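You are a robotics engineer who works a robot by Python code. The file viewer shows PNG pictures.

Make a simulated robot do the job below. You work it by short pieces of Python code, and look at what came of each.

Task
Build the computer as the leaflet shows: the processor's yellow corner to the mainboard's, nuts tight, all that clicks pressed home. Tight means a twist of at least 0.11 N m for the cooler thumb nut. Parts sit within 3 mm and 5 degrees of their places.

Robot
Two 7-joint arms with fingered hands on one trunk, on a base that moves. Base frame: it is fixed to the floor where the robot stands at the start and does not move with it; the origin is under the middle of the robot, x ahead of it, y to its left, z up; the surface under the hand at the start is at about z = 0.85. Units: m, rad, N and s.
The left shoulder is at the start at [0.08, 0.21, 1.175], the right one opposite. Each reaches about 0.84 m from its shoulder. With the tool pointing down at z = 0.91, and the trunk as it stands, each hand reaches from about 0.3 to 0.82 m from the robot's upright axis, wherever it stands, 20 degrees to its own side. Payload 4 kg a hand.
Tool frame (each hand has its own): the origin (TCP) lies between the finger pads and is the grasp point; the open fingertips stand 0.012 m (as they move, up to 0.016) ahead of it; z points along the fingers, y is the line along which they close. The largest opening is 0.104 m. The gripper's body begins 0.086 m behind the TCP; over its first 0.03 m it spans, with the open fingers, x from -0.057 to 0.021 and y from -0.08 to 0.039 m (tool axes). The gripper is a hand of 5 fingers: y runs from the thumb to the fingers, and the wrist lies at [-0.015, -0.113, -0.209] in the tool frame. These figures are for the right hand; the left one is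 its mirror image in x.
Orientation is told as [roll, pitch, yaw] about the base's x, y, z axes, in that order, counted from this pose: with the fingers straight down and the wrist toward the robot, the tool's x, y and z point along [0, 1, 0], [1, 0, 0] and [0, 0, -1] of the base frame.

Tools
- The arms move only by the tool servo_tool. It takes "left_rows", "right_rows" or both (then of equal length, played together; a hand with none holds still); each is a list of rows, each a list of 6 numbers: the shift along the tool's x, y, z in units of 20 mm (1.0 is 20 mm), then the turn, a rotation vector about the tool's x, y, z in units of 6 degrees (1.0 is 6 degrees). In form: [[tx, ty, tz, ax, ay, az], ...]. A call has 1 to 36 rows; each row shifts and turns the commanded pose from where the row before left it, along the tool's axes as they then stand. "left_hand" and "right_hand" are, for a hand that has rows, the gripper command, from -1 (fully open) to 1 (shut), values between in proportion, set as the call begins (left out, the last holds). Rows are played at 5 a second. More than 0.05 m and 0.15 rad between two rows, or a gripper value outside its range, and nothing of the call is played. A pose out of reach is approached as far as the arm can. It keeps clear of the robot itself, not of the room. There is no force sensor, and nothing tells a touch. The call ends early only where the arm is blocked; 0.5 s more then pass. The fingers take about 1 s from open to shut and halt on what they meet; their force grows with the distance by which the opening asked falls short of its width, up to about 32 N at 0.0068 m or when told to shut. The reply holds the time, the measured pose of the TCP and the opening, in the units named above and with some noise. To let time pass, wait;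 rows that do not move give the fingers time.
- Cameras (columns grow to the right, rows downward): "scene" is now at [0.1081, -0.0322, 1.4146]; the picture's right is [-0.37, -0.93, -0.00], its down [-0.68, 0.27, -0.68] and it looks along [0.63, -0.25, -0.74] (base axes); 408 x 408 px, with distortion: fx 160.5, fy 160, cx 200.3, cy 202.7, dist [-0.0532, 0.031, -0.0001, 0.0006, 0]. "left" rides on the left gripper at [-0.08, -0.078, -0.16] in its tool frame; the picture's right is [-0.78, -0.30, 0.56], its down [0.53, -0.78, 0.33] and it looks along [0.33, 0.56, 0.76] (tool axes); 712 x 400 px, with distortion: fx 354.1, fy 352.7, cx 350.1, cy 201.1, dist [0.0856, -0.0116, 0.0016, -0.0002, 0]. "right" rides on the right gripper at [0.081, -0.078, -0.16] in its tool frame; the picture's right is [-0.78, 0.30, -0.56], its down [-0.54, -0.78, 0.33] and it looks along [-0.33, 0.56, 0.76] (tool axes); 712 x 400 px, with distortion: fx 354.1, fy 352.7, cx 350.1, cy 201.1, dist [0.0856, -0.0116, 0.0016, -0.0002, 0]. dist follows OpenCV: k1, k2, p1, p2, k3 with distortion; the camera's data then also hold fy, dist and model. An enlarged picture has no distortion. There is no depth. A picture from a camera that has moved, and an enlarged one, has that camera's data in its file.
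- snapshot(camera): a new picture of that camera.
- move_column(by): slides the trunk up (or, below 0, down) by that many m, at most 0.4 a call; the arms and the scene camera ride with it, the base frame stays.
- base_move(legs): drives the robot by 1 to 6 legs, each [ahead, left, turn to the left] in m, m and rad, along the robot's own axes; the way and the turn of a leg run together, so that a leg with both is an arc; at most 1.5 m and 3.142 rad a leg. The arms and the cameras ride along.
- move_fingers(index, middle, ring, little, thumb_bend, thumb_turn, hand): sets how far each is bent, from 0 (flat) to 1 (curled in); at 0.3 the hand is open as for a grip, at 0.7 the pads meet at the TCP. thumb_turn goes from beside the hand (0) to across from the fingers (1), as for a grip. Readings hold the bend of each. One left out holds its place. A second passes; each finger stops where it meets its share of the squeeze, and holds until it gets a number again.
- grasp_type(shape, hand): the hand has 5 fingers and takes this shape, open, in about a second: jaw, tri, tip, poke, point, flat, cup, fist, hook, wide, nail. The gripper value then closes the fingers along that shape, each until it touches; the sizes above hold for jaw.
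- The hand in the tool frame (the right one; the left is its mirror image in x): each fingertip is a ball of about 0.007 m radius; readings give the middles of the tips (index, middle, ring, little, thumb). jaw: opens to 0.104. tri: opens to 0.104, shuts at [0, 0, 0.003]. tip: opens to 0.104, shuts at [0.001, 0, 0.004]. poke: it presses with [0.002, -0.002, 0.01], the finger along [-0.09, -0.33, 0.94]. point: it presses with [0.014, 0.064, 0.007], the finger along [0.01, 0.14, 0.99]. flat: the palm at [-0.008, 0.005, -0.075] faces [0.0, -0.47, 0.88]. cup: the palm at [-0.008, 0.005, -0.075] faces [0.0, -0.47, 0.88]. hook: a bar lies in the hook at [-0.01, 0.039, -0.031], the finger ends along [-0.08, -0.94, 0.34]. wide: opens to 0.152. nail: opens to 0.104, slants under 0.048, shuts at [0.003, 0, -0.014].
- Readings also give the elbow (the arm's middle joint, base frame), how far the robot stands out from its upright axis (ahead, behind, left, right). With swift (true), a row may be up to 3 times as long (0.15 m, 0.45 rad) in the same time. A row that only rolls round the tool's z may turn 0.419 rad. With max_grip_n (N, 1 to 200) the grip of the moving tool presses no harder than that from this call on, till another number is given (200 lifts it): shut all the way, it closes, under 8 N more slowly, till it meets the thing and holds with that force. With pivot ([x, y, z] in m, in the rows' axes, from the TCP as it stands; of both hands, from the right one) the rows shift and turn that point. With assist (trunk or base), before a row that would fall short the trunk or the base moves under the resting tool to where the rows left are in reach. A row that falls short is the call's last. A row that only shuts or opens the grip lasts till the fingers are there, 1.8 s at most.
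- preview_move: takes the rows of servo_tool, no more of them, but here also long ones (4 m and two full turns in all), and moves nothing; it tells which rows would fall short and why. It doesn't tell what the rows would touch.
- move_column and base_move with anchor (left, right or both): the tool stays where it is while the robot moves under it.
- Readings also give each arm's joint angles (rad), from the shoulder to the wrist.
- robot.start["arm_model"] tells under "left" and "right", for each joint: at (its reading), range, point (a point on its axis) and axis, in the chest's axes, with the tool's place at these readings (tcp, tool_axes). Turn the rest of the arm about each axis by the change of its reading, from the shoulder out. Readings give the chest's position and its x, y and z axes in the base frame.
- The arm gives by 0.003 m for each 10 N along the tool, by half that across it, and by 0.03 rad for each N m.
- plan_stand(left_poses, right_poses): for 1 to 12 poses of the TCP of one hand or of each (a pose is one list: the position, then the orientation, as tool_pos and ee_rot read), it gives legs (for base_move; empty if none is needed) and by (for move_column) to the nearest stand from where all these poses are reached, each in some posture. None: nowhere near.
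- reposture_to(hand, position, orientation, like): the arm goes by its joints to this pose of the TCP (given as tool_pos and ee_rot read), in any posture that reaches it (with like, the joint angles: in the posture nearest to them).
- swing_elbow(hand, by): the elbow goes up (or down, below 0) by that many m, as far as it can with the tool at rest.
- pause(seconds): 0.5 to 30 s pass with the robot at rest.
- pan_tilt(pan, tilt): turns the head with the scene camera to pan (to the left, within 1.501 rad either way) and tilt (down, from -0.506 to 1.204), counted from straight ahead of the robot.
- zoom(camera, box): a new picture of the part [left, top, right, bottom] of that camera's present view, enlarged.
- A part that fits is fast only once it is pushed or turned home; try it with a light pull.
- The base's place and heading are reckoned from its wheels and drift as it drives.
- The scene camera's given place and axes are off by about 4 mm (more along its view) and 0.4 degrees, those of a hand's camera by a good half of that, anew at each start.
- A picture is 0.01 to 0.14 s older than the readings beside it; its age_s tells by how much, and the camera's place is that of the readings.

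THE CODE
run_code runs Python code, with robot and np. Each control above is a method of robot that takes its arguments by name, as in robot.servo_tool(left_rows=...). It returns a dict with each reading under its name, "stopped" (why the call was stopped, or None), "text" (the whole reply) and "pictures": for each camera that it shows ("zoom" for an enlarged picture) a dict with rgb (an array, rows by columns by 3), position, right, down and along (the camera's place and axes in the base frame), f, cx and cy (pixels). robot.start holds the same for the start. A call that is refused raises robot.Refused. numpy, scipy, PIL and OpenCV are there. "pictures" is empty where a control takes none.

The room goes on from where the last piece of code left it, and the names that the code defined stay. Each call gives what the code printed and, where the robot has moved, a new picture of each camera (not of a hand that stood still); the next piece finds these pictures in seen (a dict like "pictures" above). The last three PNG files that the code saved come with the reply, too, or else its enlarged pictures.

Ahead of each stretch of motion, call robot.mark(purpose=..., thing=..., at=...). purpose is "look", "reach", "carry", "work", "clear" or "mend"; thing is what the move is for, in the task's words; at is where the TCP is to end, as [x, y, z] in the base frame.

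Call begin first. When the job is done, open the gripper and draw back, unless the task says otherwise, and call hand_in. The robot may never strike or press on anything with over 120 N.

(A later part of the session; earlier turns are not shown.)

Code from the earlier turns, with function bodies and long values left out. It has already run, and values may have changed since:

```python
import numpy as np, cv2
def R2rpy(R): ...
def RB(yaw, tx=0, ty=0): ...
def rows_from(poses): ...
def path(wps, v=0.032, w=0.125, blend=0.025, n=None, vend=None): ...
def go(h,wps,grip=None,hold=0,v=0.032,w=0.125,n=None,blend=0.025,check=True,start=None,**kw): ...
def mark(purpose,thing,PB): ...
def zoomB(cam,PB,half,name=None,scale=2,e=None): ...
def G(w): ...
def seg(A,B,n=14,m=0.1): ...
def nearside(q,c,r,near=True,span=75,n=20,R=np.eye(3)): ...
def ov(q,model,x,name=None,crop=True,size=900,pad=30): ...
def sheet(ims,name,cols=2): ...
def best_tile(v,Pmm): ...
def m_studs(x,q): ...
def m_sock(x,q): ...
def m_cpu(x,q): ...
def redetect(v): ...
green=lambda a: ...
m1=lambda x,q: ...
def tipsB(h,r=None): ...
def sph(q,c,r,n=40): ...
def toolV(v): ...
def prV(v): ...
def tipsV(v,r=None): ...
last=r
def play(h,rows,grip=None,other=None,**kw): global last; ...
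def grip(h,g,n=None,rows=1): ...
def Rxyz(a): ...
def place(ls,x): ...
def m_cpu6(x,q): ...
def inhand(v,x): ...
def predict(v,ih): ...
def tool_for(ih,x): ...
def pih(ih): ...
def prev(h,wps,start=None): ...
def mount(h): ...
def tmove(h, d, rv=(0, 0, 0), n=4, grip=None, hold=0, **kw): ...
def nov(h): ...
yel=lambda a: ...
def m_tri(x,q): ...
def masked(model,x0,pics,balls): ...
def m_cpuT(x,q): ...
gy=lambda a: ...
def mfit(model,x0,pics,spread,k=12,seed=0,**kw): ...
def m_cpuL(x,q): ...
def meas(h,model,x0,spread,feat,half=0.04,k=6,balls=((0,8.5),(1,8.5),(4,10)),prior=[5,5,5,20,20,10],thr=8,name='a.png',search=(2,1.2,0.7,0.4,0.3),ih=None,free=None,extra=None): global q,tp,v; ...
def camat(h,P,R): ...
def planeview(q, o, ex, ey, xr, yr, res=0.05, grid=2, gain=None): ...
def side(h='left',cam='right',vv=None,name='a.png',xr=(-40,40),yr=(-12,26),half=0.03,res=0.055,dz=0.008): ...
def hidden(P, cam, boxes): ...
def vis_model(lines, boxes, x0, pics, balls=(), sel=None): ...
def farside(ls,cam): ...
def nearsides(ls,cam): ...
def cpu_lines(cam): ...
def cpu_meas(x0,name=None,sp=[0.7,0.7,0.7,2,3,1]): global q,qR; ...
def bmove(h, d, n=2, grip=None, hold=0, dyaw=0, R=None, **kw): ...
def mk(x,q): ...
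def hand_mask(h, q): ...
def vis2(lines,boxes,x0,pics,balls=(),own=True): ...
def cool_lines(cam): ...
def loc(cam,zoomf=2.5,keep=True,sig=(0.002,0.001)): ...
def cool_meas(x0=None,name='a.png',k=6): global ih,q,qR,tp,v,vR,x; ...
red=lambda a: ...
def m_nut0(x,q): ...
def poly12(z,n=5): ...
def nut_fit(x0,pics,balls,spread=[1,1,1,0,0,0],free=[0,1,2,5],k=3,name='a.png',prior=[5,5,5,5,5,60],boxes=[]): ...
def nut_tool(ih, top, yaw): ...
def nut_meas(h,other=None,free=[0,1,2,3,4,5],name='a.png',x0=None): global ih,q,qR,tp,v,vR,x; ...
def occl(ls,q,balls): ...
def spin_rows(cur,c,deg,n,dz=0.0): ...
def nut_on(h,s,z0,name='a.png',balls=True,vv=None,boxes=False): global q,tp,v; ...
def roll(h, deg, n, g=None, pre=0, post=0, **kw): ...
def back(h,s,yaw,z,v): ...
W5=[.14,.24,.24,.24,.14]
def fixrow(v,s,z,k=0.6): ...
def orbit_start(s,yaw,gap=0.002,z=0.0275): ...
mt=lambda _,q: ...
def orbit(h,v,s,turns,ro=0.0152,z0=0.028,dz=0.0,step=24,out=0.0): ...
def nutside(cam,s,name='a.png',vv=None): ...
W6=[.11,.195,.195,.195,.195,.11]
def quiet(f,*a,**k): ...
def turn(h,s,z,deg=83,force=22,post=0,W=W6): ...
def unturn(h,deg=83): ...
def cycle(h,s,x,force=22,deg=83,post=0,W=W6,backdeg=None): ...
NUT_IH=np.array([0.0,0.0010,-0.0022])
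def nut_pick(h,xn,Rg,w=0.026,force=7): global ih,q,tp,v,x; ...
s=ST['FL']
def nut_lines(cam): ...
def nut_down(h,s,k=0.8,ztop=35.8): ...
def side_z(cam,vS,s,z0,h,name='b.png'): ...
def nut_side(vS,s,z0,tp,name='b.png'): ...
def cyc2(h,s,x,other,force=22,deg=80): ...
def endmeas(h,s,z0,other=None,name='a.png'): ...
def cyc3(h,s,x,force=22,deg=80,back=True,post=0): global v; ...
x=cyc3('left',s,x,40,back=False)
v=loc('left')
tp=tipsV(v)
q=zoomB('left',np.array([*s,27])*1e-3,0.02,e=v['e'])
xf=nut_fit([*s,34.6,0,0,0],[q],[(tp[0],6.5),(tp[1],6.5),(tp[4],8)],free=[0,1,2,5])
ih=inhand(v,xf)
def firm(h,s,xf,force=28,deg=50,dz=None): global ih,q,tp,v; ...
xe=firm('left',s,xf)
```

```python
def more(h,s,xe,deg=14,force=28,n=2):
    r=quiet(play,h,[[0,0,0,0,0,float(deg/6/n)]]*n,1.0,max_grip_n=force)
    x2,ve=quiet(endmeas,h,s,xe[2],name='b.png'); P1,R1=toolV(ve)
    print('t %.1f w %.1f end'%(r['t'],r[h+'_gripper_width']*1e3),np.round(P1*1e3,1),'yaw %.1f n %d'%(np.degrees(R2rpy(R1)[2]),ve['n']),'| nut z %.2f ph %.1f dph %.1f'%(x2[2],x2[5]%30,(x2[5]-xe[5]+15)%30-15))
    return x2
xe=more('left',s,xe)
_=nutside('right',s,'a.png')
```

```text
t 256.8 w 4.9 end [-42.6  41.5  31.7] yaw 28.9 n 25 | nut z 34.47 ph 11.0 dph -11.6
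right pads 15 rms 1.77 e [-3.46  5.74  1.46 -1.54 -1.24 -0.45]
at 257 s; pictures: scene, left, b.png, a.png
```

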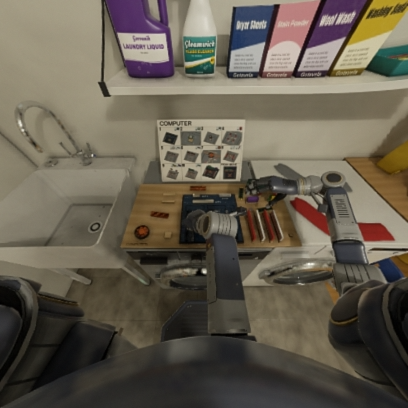

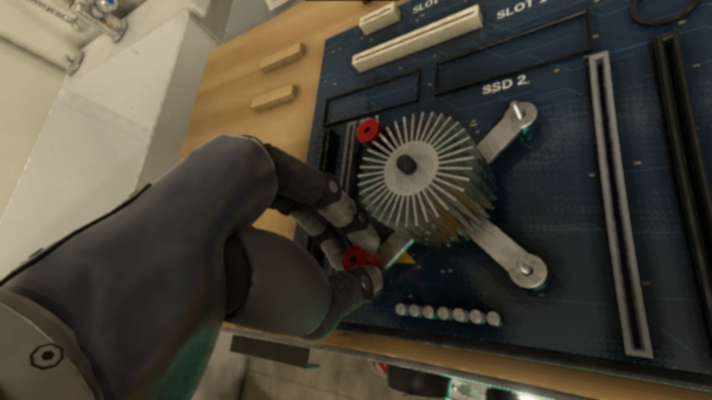

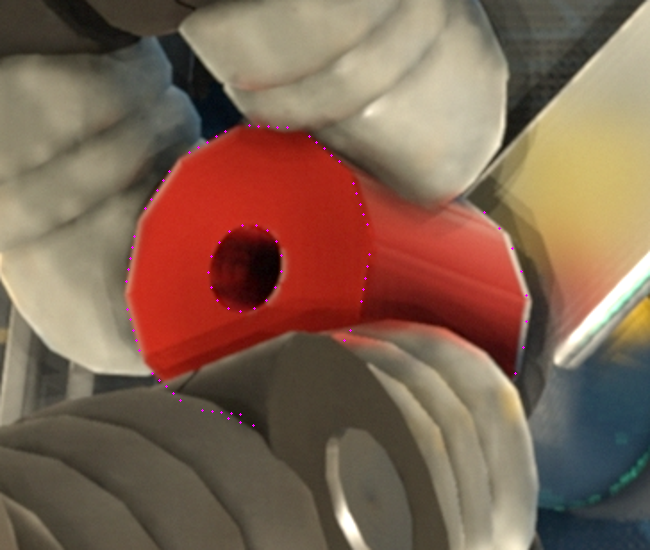

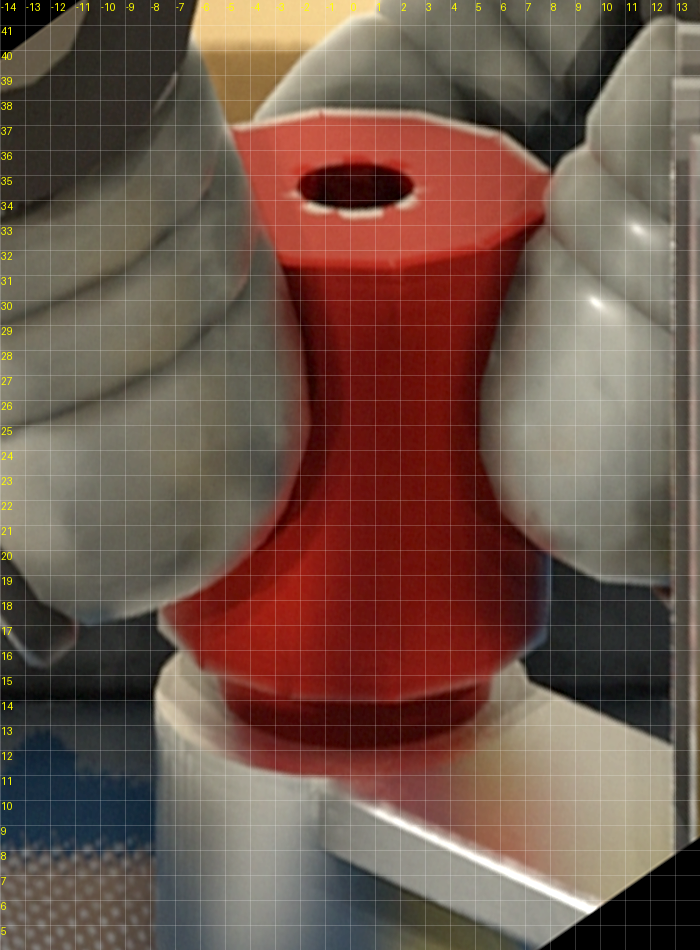

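```python
xe=more('left',s,xe,16)
_=nutside('right',s,'a.png')
```

```text
t 257.5 w 4.8 end [-41.9  42.3  31.6] yaw 13.3 n 26 | nut z 34.48 ph 27.6 dph -13.4
right pads 16 rms 1.74 e [-3.45  5.66  2.97 -0.08 -0.62  0.27]
at 257 s; pictures: scene, left, b.png, a.png
```

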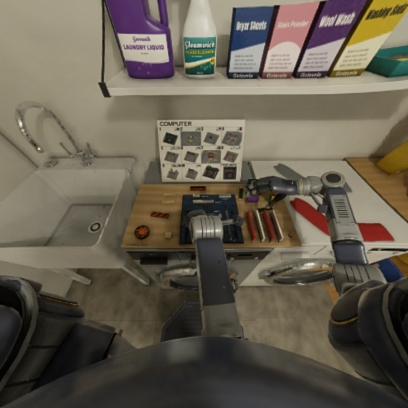

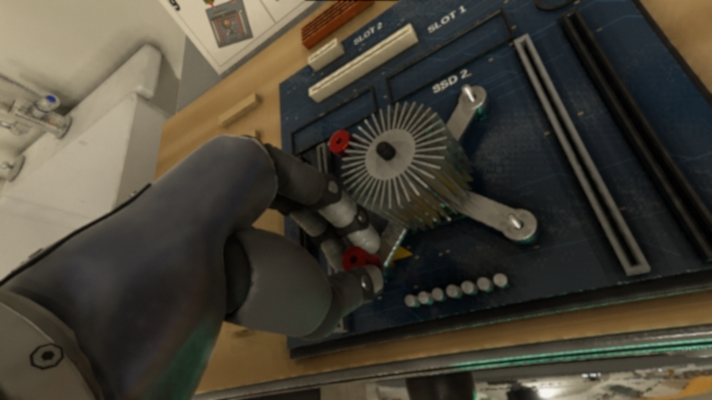

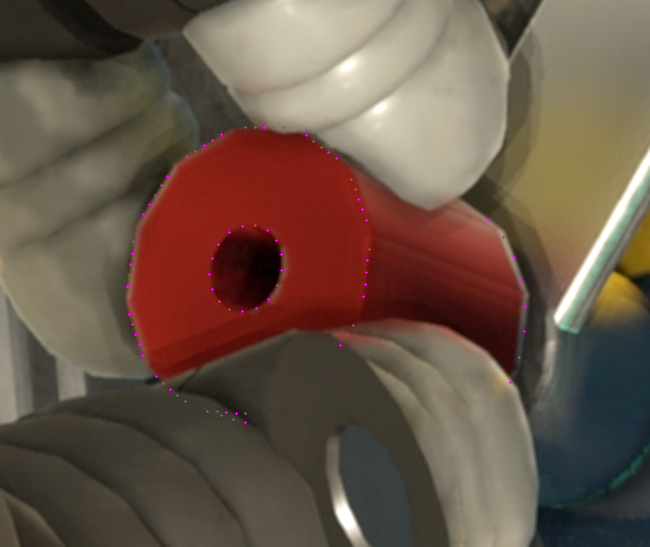

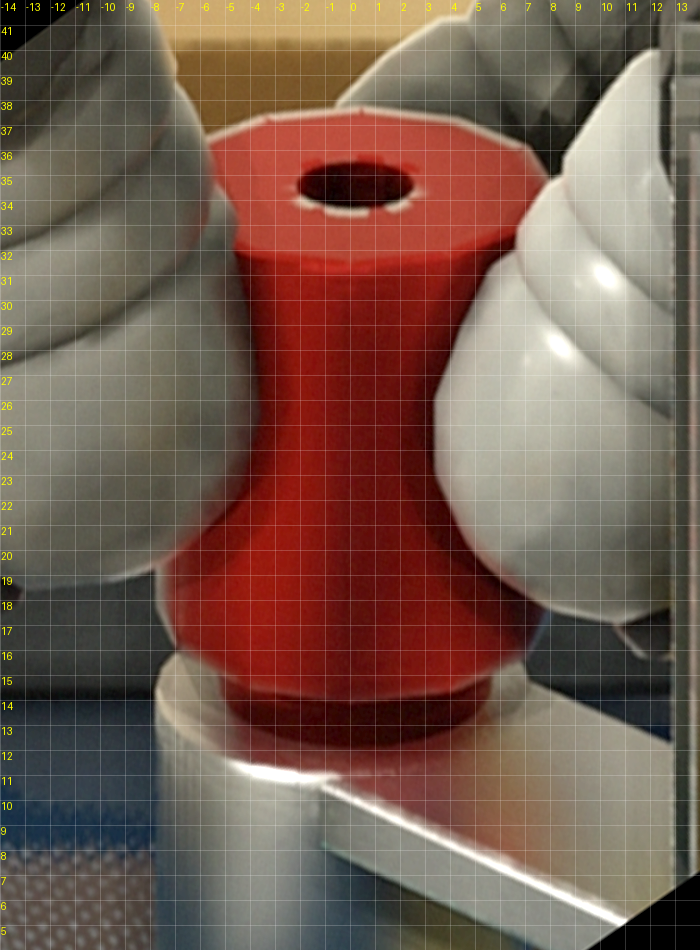

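```python
def backmeas(h,s,z0,deg=78):
    global v,tp,q
    unturn(h,deg); v=quiet(loc,h); tp=tipsV(v); q=zoomB(h,np.array([*s,27])*1e-3,0.02,e=v['e'])
    xf=quiet(nut_fit,[*s,z0,0,0,0],[q],[(tp[0],6.5),(tp[1],6.5),(tp[4],8)],free=[0,1,2,5]); ih=inhand(v,xf)
    print('back: yaw %.1f nut'%np.degrees(R2rpy(toolV(v)[1])[2]),np.round(xf[:3],2),'ph %.1f'%(xf[5]%30),'in hand',np.round(ih[0]*1e3,2)); return xf
xf=backmeas('left',s,34.5)
xe=firm('left',s,xf,28,62)
xe=more('left',s,xe,15)
_=nutside('right',s,'a.png')
```

```text
back: yaw 90.0 nut [-39.78  39.84  35.  ] ph 27.4 in hand [-1.27  1.16 -2.62]
t 263.0 w 5.8 end [-42.   38.1  30.9] yaw 27.3 n 27 | nut z 34.49 ph 28.5 dph 1.2
t 263.9 w 3.8 end [-43.2  39.2  32. ] yaw 13.4 n 27 | nut z 31.91 ph 6.0 dph 7.4
right pads 16 rms 1.84 e [-2.56  2.84  1.14 -0.01 -0.51  0.93]
at 264 s; pictures: scene, left, b.png, a.png
```

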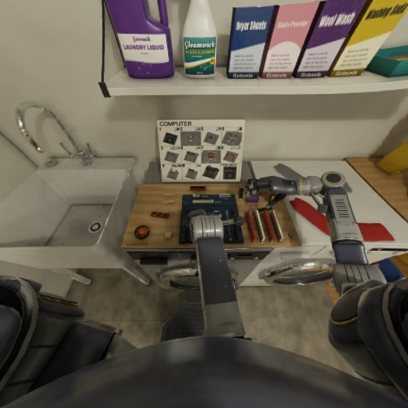

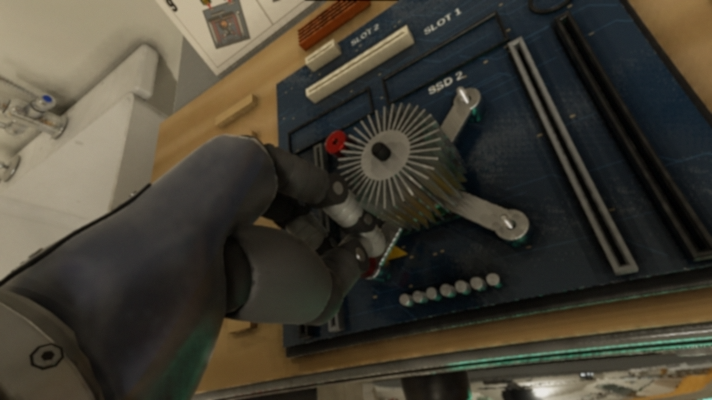

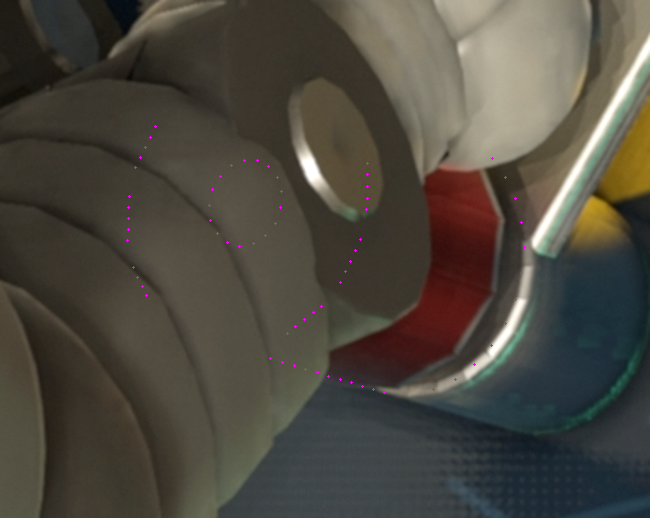

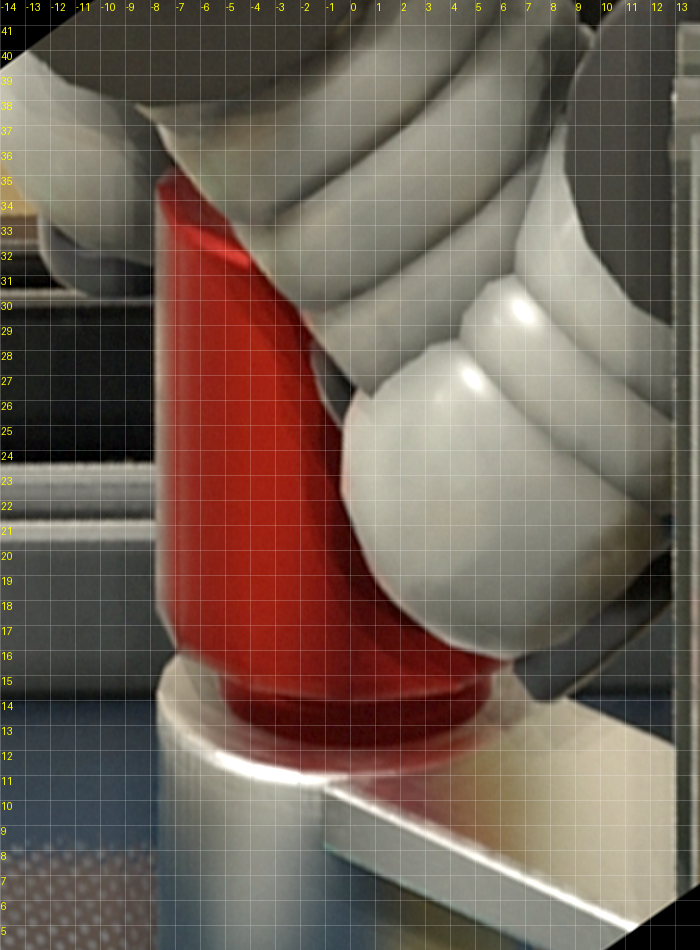

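```python
quiet(play,'left',[[0.0]*6,[0.0]*6,[0,0,-0.06,0,0,0]]+[[0,0,0,0,0,float(-52*k/6)] for k in (0.2,0.3,0.3,0.2)],G(0.0195))
v=loc('left'); prV(v); tp=tipsV(v); q=zoomB('left',np.array([*s,27])*1e-3,0.02,e=v['e'])
xf=nut_fit([*s,34.5,0,0,0],[q],[(tp[0],6.5),(tp[1],6.5),(tp[4],8)],free=[2,5]); ih=inhand(v,xf); pih(ih)
q1=zoomB('left',np.array([40,40,27])*1e-3,0.02,e=v['e']); x1=nut_fit([40,40,34.5,0,0,0],[q1],[],free=[2,5],name='b.png')
```

```text
left pads 16 rms 0.47 e [-0.35  1.62 -0.32 -0.05 -0.05 -1.01]
left by pads: B mm [-35.25  47.8   41.92] rpy [-0.18 -0.52 65.06]
nut [-40.    40.    34.38   0.     0.     7.18] sd [0.06 1.34] inl 21
in hand mm [ 1.04 -9.15  7.45] rot [ -0.35   0.43 -57.88]
nut [40.   40.   34.44  0.    0.   16.28] sd [0.02 0.56] inl 93
at 267 s; pictures: scene, left, a.png, b.png
```

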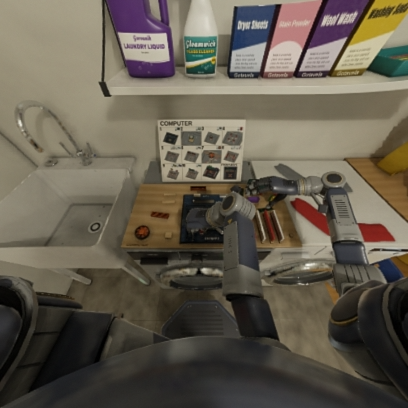

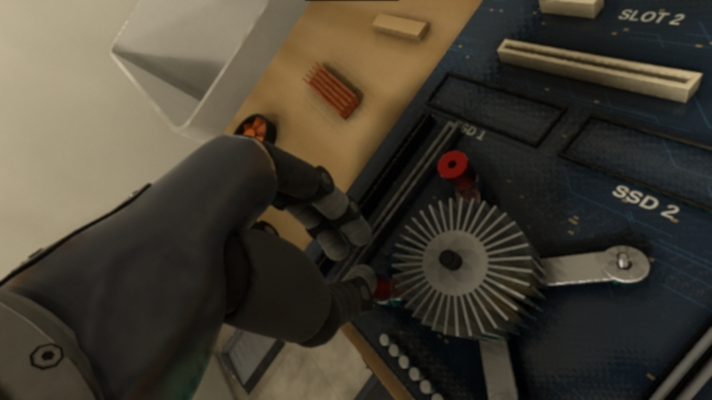

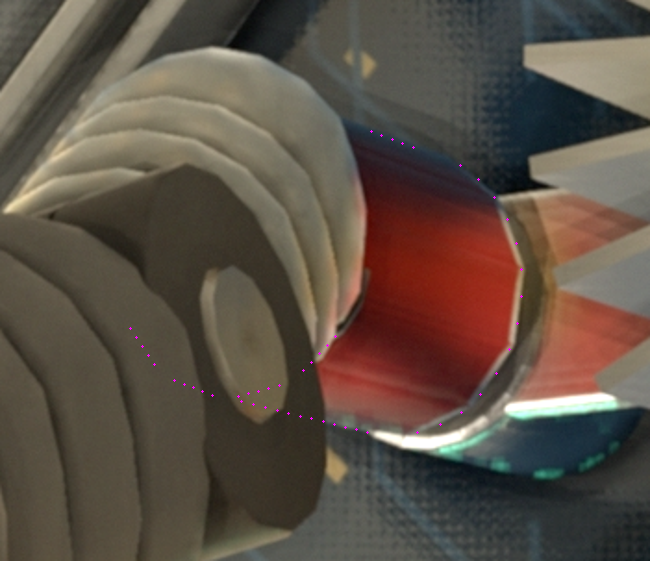

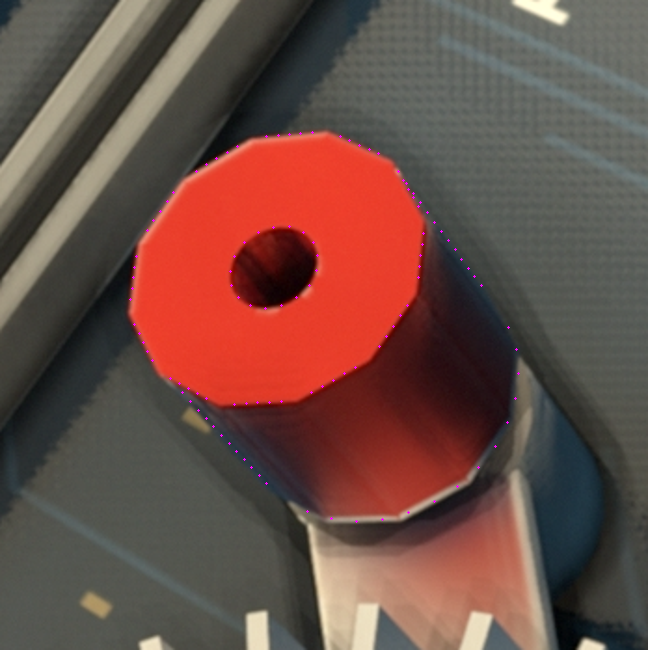

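```python
print(last['text'])
print(np.round(tipsV(v),1))
vR=loc('right',keep=False); qq=zoomB('right',np.array([*s,34])*1e-3,0.03,e=vR['e'],name='a.png')
```

```text
t: 266.7
left_tool_pos: [0.4923, -0.1626, 0.9198]
left_ee_rot: [-0.004, -0.007, 0.814]
left_gripper_width: 0.0215
left_shape: tri
left_bend: [0.62, 0.62, 0.95, 0.96, 0.64, 1.0]
left_fingertips: [[-0.0096, 0.0169, 0.0041], [0.0092, 0.0169, 0.0044], [0.025, -0.0074, -0.0546], [0.0356, -0.0083, -0.0615], [-0.0031, -0.0103, 0.0011]]
left_joint angles: [-1.628, 1.271, 1.602, 1.517, -1.908, -1.33, 1.337]
left_elbow: [0.1169, -0.1289, 1.1373]
right_tool_pos: [0.5083, -0.4131, 0.9703]
right_ee_rot: [-0.002, -0.607, 1.077]
right_gripper_width: 0.1035
right_shape: jaw
right_bend: [0.3, 0.3, 0.3, 0.3, 0.3, 0.97]
right_fingertips: [[0.0062, 0.0583, 0.0022], [-0.0108, 0.0588, 0.004], [-0.0275, 0.0594, -0.0001], [-0.0429, 0.0571, -0.0191], [0.0002, -0.0591, 0.0017]]
right_joint angles: [0.958, 0.831, -0.867, 1.157, 1.868, -1.623, -1.417]
right_elbow: [0.157, -0.4791, 1.0147]
left joints allow a turn about the tool's z of: [3.84, -1.92]
trunk travel left (down, up): [-0.6, 0.24]
robot x, y, heading: [0.0979, -0.0477, -0.325]
stands out: [0.561, 0.27, 0.281, 0.48]
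chest position: [0.1027, -0.0445, 1.2245]
chest axes: [[0.9477, -0.3193, -0.0024], [0.3193, 0.9477, -0.001], [0.0026, 0.0002, 1.0]]
head pan, tilt: [-0.002, 0.901]
[[-19.4  59.1  38. ]
 [-36.4  67.   37.6]
 [-61.4  51.3  96.4]
 [-71.4  54.9 103.2]
 [-36.8  37.2  40.7]]
right pads 13 rms 1.83 e [ 1.08 -1.53  0.41 -0.21  0.14 -0.4 ]
at 267 s; pictures: a.png
```

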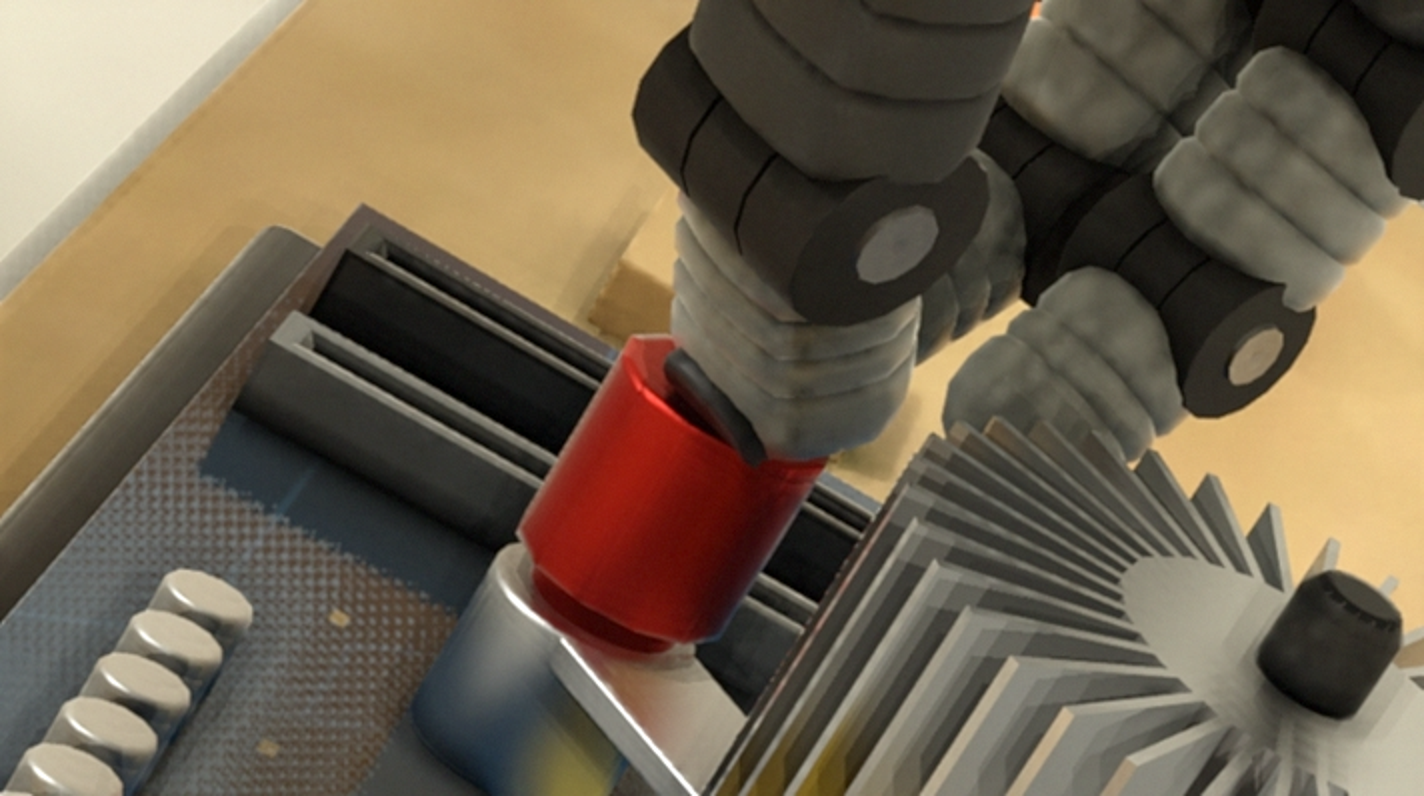

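```python
mark('mend','cooler thumb nut',[s[0]*1e-3,s[1]*1e-3,0.05])
play('left',[[0,0,-0.25,0,0,0],[0,0,-0.3,0,0,0],[0,0,-0.2,0,0,0]])
v=loc('left'); prV(v); tp=tipsV(v); print(np.round(tp,1)); q=zoomB('left',np.array([*s,27])*1e-3,0.02,e=v['e'])
xf=nut_fit([*s,34.5,0,0,0],[q],[(tp[0],6.5),(tp[1],6.5),(tp[4],8)],free=[2,5]); ih=inhand(v,xf); pih(ih)
```

```text
t 267.8 stopped None left w 0.0235 q [-1.634, 1.286, 1.588, 1.517, -1.904, -1.36, 1.328] elbowB [-0.403 -0.038  0.269]
left B mm [-40.36  38.78  47.72] rpy [ 0.33  0.51 65.1 ]
left pads 20 rms 3.20 e [ 6.42  2.23  5.29 -0.13  0.89 -0.82]
left by pads: B mm [-39.95  38.49  48.22] rpy [ 0.28  0.4  64.62]
[[-24.1  49.6  44. ]
 [-41.1  57.7  43.7]
 [-65.3  42.8 103. ]
 [-75.2  46.5 109.9]
 [-49.8  17.5  44.3]]
nut [-40.    40.    34.62   0.     0.    16.2 ] sd [0.02 0.58] inl 92
in hand mm [ 0.62  1.44 13.6 ] rot [  0.11  -0.48 -48.42]
at 268 s; pictures: scene, left, a.png
```

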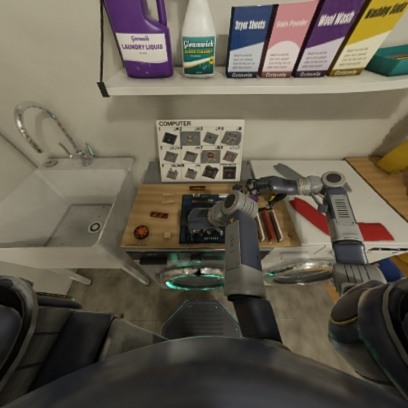

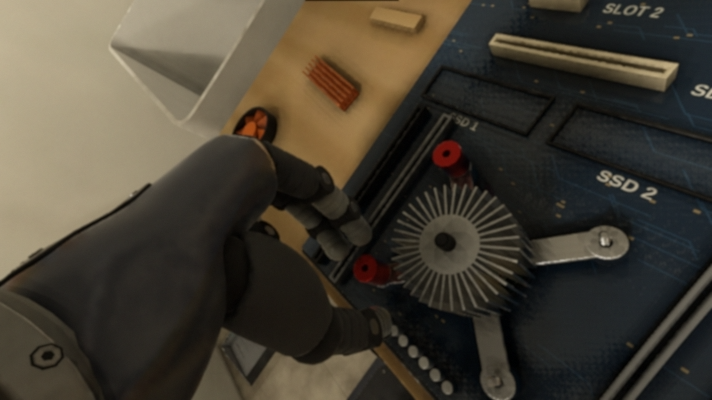

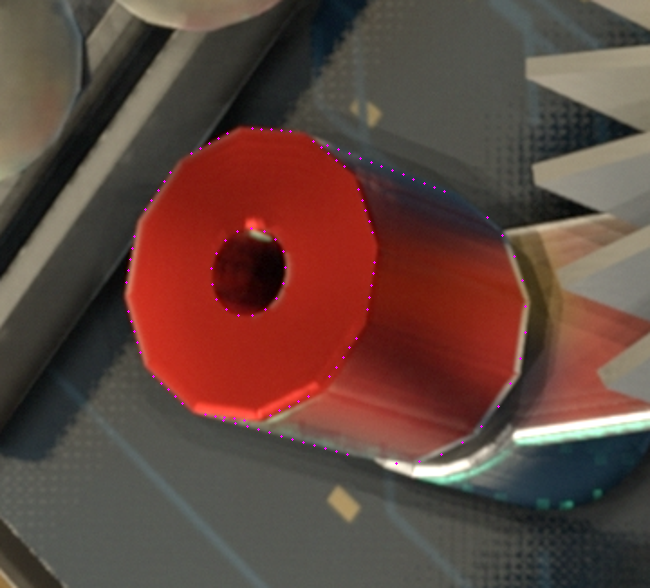

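```python
q1=zoomB('left',np.array([40,40,27])*1e-3,0.02,e=v['e']); x1=nut_fit([40,40,34.5,0,0,0],[q1],[],free=[2,5],name=None)
mark('work','cooler thumb nut',[s[0]*1e-3,s[1]*1e-3,0.033])
Rg=RB(72); Pg=np.array([*s,32.9])*1e-3-Rg@np.array([0,0.001,0])
go('left',[(Pg,Rg)],start=toolV(v),n=4,check=False)
v=loc('left'); prV(v); tp=tipsV(v); q=zoomB('left',np.array([*s,27])*1e-3,0.02,e=v['e'])
xf=nut_fit([*s,34.5,0,0,0],[q],[(tp[0],6.5),(tp[1],6.5),(tp[4],8)],free=[2,5]); ih=inhand(v,xf); pih(ih)
```

```text
nut [40.   40.   34.55  0.    0.   16.34] sd [0.02 0.59] inl 94
t 268.9 stopped None left w 0.0189 q [-1.597, 1.276, 1.613, 1.449, -1.923, -1.405, 1.48] elbowB [-0.391 -0.04   0.26 ]
left B mm [-41.41  40.57  31.89] rpy [ 0.02  0.22 72.34]
left pads 9 rms 1.97 e [ 2.84  1.39  3.97 -0.47 -0.73 -1.22]
left by pads: B mm [-40.5   40.78  33.35] rpy [ 0.04  0.21 72.05]
nut [-40.    40.    34.76   0.     0.   -12.24] sd [0.02 0.67] inl 84
in hand mm [-0.72 -0.59 -1.41] rot [  0.21  -0.06 -84.29]
at 269 s; pictures: scene, left, a.png
```

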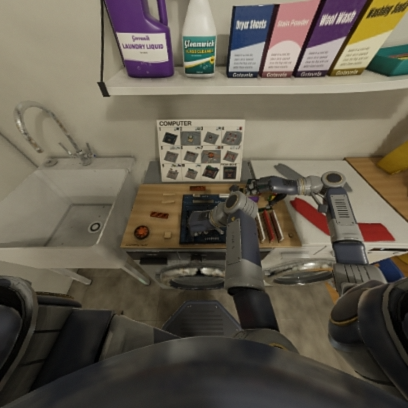

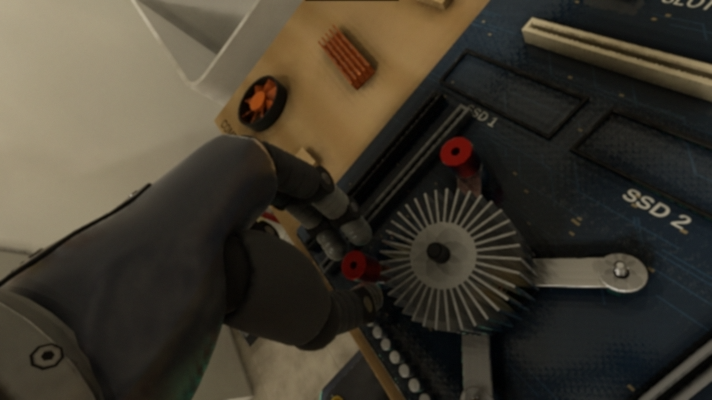

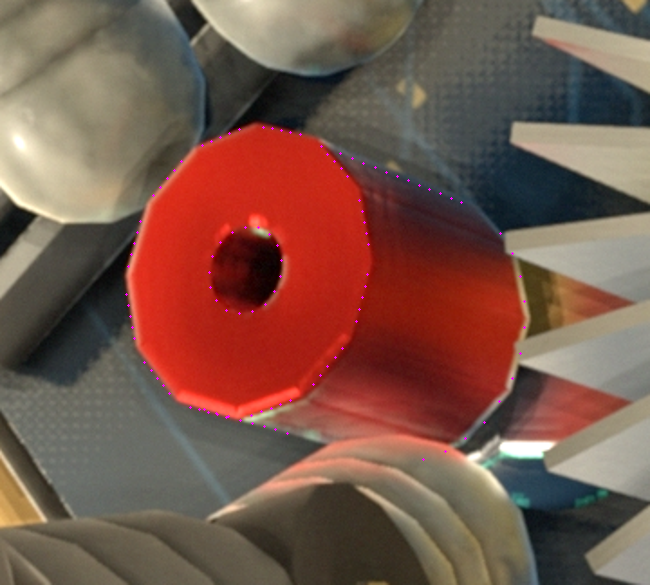

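```python
r=quiet(play,'left',[[-0.025,-0.055,0,0,0,0],[0.0]*6]+[[0,0,0,0,0,11/6]]*2,1.0,max_grip_n=24)
xe,ve=quiet(endmeas,'left',s,34.55,name='a.png'); P1,R1=toolV(ve)
print('w',r['left_gripper_width'],np.round(P1*1e3,1),'yaw %.1f'%np.degrees(R2rpy(R1)[2]),xe,xe[5]%30, r['left_fingertips'])
xe=more('left',s,xe,15,24); print(last['left_fingertips'])
```

```text
w 0.005 [-41.7  39.4  32.2] yaw 50.1 [-40.      40.      34.5325   0.       0.      11.428 ] 11.428045315599682 [[-0.0096, 0.0094, 0.0041], [0.0086, 0.0088, 0.0044], [0.0254, -0.0069, -0.0593], [0.0362, -0.0077, -0.0656], [-0.0016, -0.0109, 0.0033]]
t 271.1 w 4.5 end [-41.7  38.5  31.9] yaw 34.9 n 26 | nut z 34.56 ph 11.6 dph 0.1
[[-0.0077, 0.0097, 0.0039], [0.011, 0.007, 0.0035], [0.025, -0.0064, -0.0658], [0.0358, -0.007, -0.0695], [-0.0035, -0.0094, 0.0032]]
at 271 s; pictures: scene, left, a.png, b.png
```

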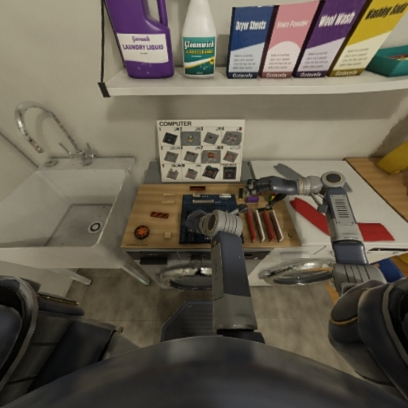

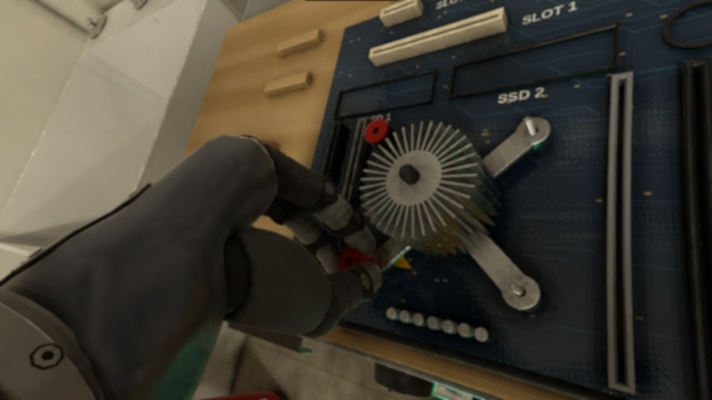

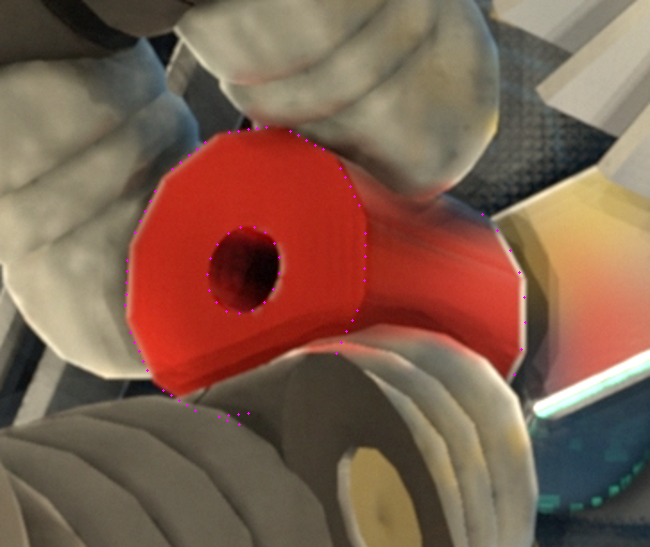

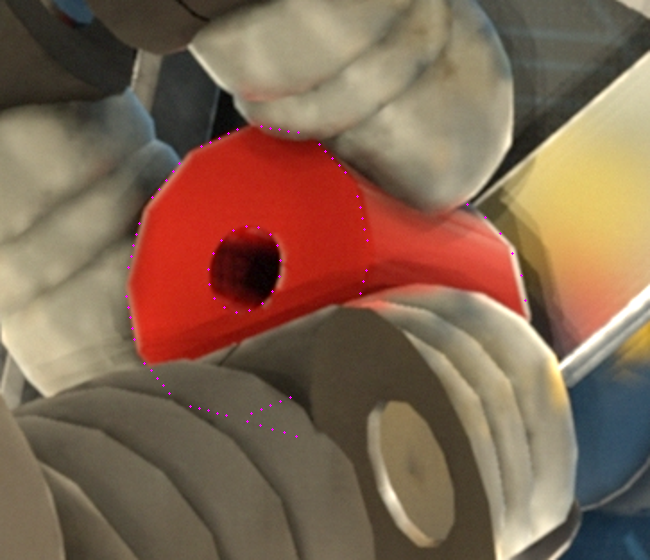

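```python
xe=more('left',s,xe,10,27,n=1); print(last['left_fingertips'],last['left_bend'])
_=nutside('right',s,'a.png')
```

```text
t 271.7 w 4.6 end [-42.2  37.9  31.1] yaw 25.5 n 29 | nut z 34.52 ph 11.0 dph -0.6
[[-0.0101, 0.008, 0.0025], [0.0125, 0.0051, 0.0019], [0.0251, -0.0039, -0.0655], [0.0367, -0.005, -0.071], [-0.0064, -0.0054, 0.002]] [0.7, 0.71, 1.0, 1.0, 0.69, 0.99]
right pads 18 rms 1.55 e [-1.28  5.26  3.25 -1.93 -2.06 -0.38]
at 272 s; pictures: scene, left, b.png, a.png
```

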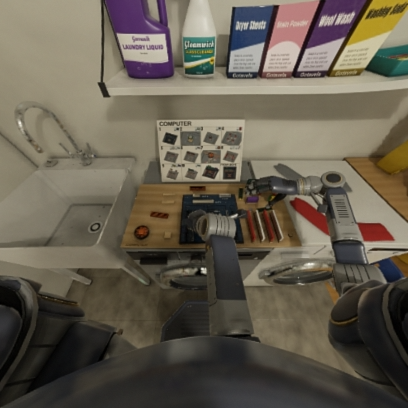

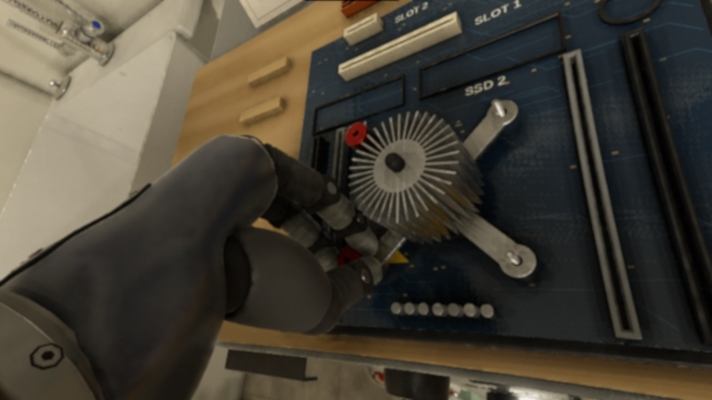

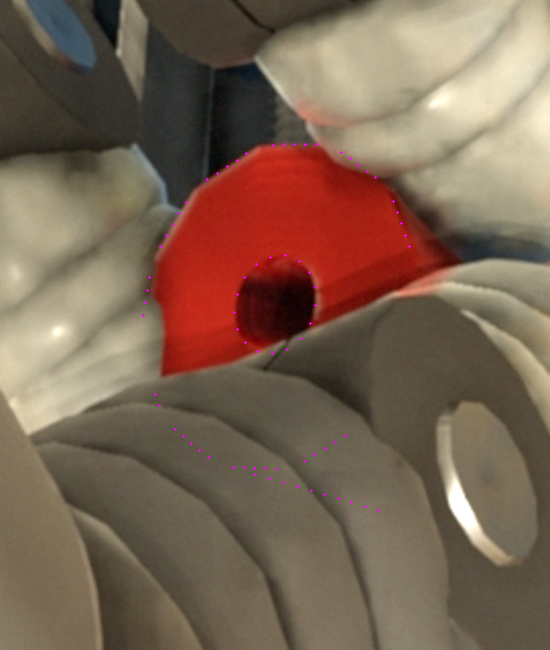

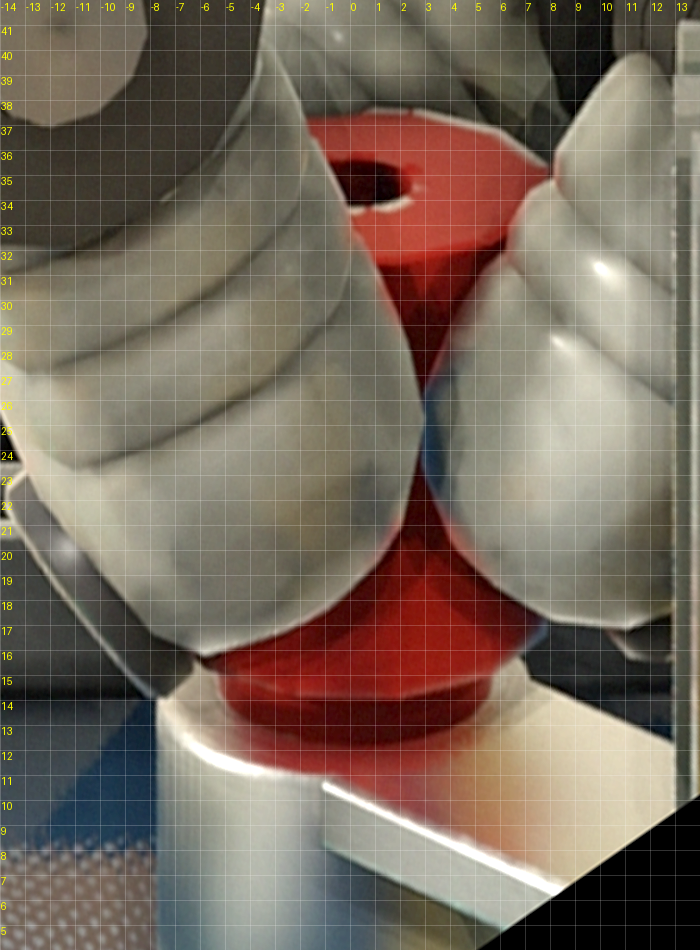

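```python
v=loc('left'); P,R=toolV(v)
Rg=RB(70); Pg=np.array([*s,32.6])*1e-3-Rg@np.array([-0.0053,0.0,0])
Pc=np.array([*s,32.6])*1e-3-R@np.array([0,0.001,0])
rows=[[0.0]*6]*2+rows_from(path([(Pc,R),(Pg,Rg)],n=6))
play('left',rows,G(0.0215))
v=loc('left'); prV(v); tp=tipsV(v); q=zoomB('left',np.array([*s,27])*1e-3,0.02,e=v['e'])
xf=nut_fit([*s,34.5,0,0,0],[q],[(tp[0],6.5),(tp[1],6.5),(tp[4],8)],free=[2,5]); ih=inhand(v,xf); pih(ih); print(last['left_fingertips'])
```

```text
left pads 28 rms 0.63 e [-4.37  0.64 -0.9  -0.69 -1.47  1.06]
t 274.5 stopped None left w 0.0216 q [-1.628, 1.271, 1.623, 1.484, -1.913, -1.372, 1.45] elbowB [-0.403 -0.041  0.26 ]
left B mm [-44.23  39.66  33.06] rpy [-0.54  0.03 70.08]
left pads 0 (pose from readings)
left by pads: B mm [-44.23  39.66  33.06] rpy [-0.54  0.03 70.08]
nut [-40.64  38.91  33.08   0.     0.    13.28] sd [0.02 0.57] inl 96
in hand mm [-3.63  0.52  0.02] rot [  0.32   0.44 -56.8 ]
[[-0.0094, 0.0171, 0.004], [0.0086, 0.0181, 0.0043], [0.0245, -0.007, -0.0547], [0.0364, -0.0078, -0.0615], [0.0, -0.0191, 0.0031]]
at 274 s; pictures: scene, left, a.png
```

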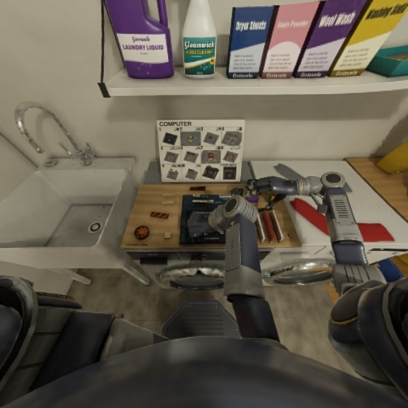

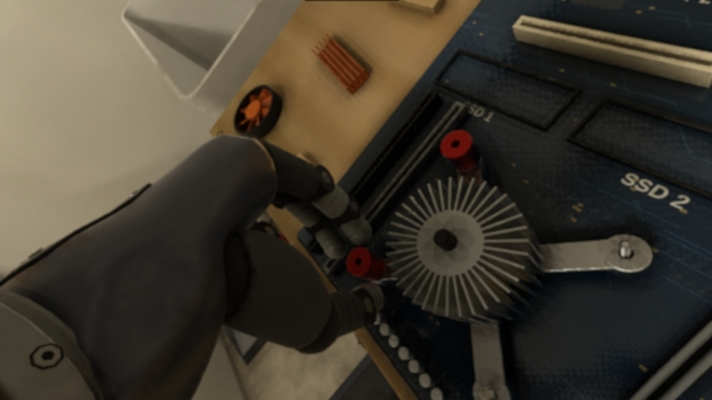

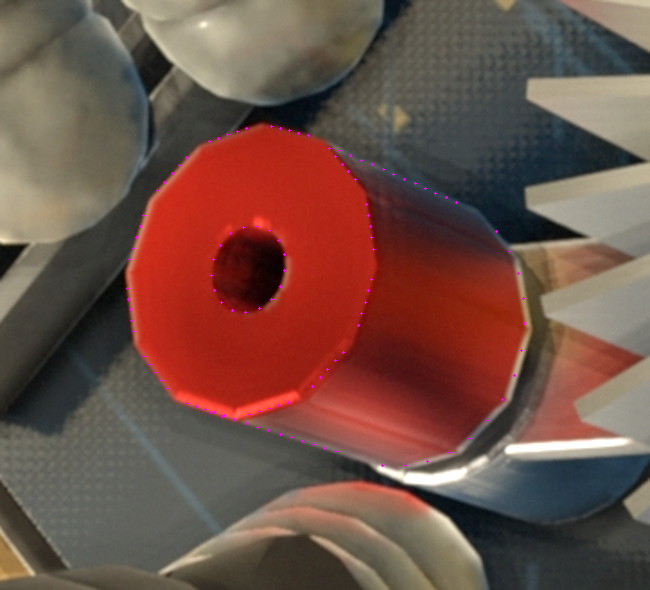

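```python
v=loc('left'); prV(v); tp=tipsV(v); q=zoomB('left',np.array([*s,27])*1e-3,0.02,e=v['e'])
xf=nut_fit([*s,34.5,0,0,0],[q],[(tp[0],6.5),(tp[1],6.5),(tp[4],8)],free=[0,1,2,5]); ih=inhand(v,xf); pih(ih)
print(len(v['xy']))
```

```text
left pads 5 rms 0.36 e [13.62  1.21 15.02 -0.84  1.02  0.08]
left by pads: B mm [-43.77  41.48  33.79] rpy [-0.35 -0.26 68.97]
nut [-39.96  40.1   34.67   0.     0.    11.14] sd [0.04 0.09 0.14 0.51] inl 106
in hand mm [-4.06  0.08 -0.85] rot [ -0.03   0.44 -57.83]
15
at 274 s; pictures: a.png
```

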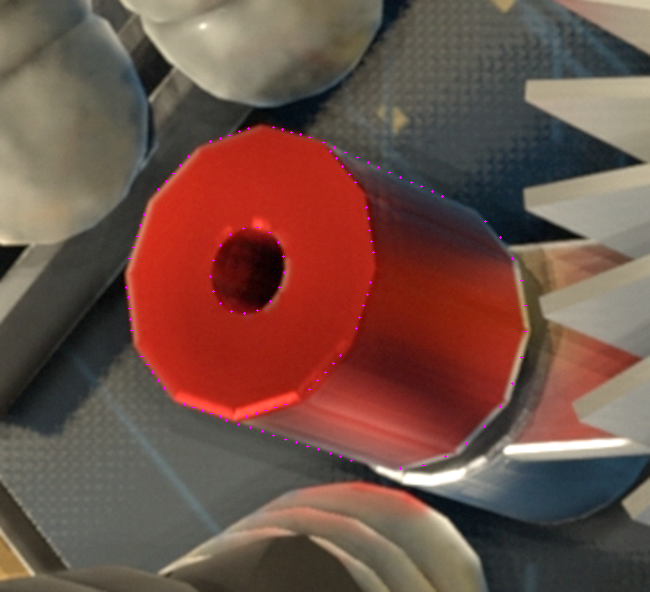

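```python
def rep(h,s,xp,name='b.png'):
    xe,ve=quiet(endmeas,h,s,34.5,name=name); P1,R1=toolV(ve); ih=inhand(ve,xe); ft=np.array(last[h+'_fingertips'])*1e3
    print('t %.1f w %.1f'%(last['t'],last[h+'_gripper_width']*1e3),np.round(P1*1e3,1),'yaw %.1f n %d'%(np.degrees(R2rpy(R1)[2]),ve['n']),'| z %.2f ph %.1f dph %.1f'%(xe[2],xe[5]%30,(xe[5]-xp[5]+15)%30-15),'nut in hand',np.round(ih[0]*1e3,1),'tips',ft[[0,1,4]].round(1).tolist())
    return xe
quiet(play,'left',[[0.06,0,0.055,0,0,0],[0.0]*6,[0.0]*6,[0,0,0,0,0,7.5/6],[0,0,0,0,0,7.5/6]],1.0,max_grip_n=26,pivot=[-0.0053,0,0])
xe=rep('left',s,xf,'a.png')
```

```text
t 275.9 w 7.3 [-45.4  42.5  32. ] yaw 54.5 n 14 | z 34.51 ph 10.6 dph -0.6 nut in hand [-5.9  1.1 -2.5] tips [[-8.8, 12.7, 4.3], [9.0, 0.1, 0.0], [0.4, -10.6, 2.2]]
at 276 s; pictures: scene, left, a.png
```

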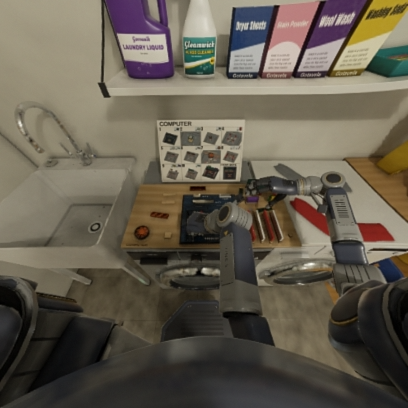

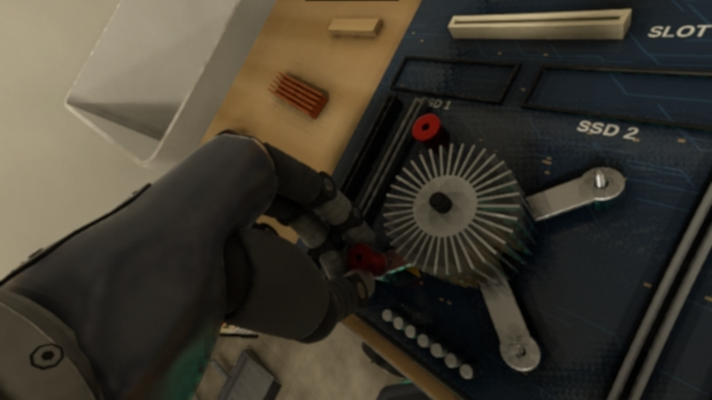

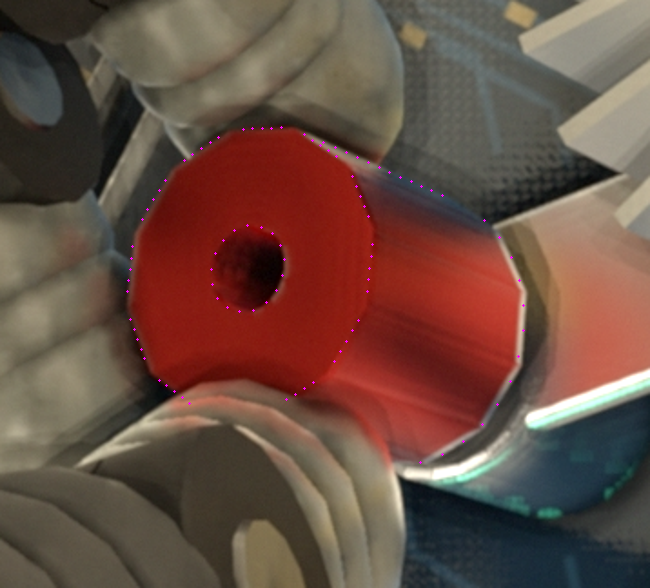

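```python
quiet(play,'left',[[0,0,0,0,0,11/6]]*2,1.0,max_grip_n=34,pivot=[-0.0056,0.0005,0])
xe=rep('left',s,xe,'a.png')
```

```text
t 276.8 w 1.7 [-44.6  43.6  32. ] yaw 33.0 n 26 | z 34.50 ph 1.2 dph -9.4 nut in hand [-5.6  1.9 -2.5] tips [[-7.9, 13.5, 4.6], [9.6, -5.1, -1.8], [0.5, -8.8, 2.5]]
at 277 s; pictures: scene, left, a.png
```

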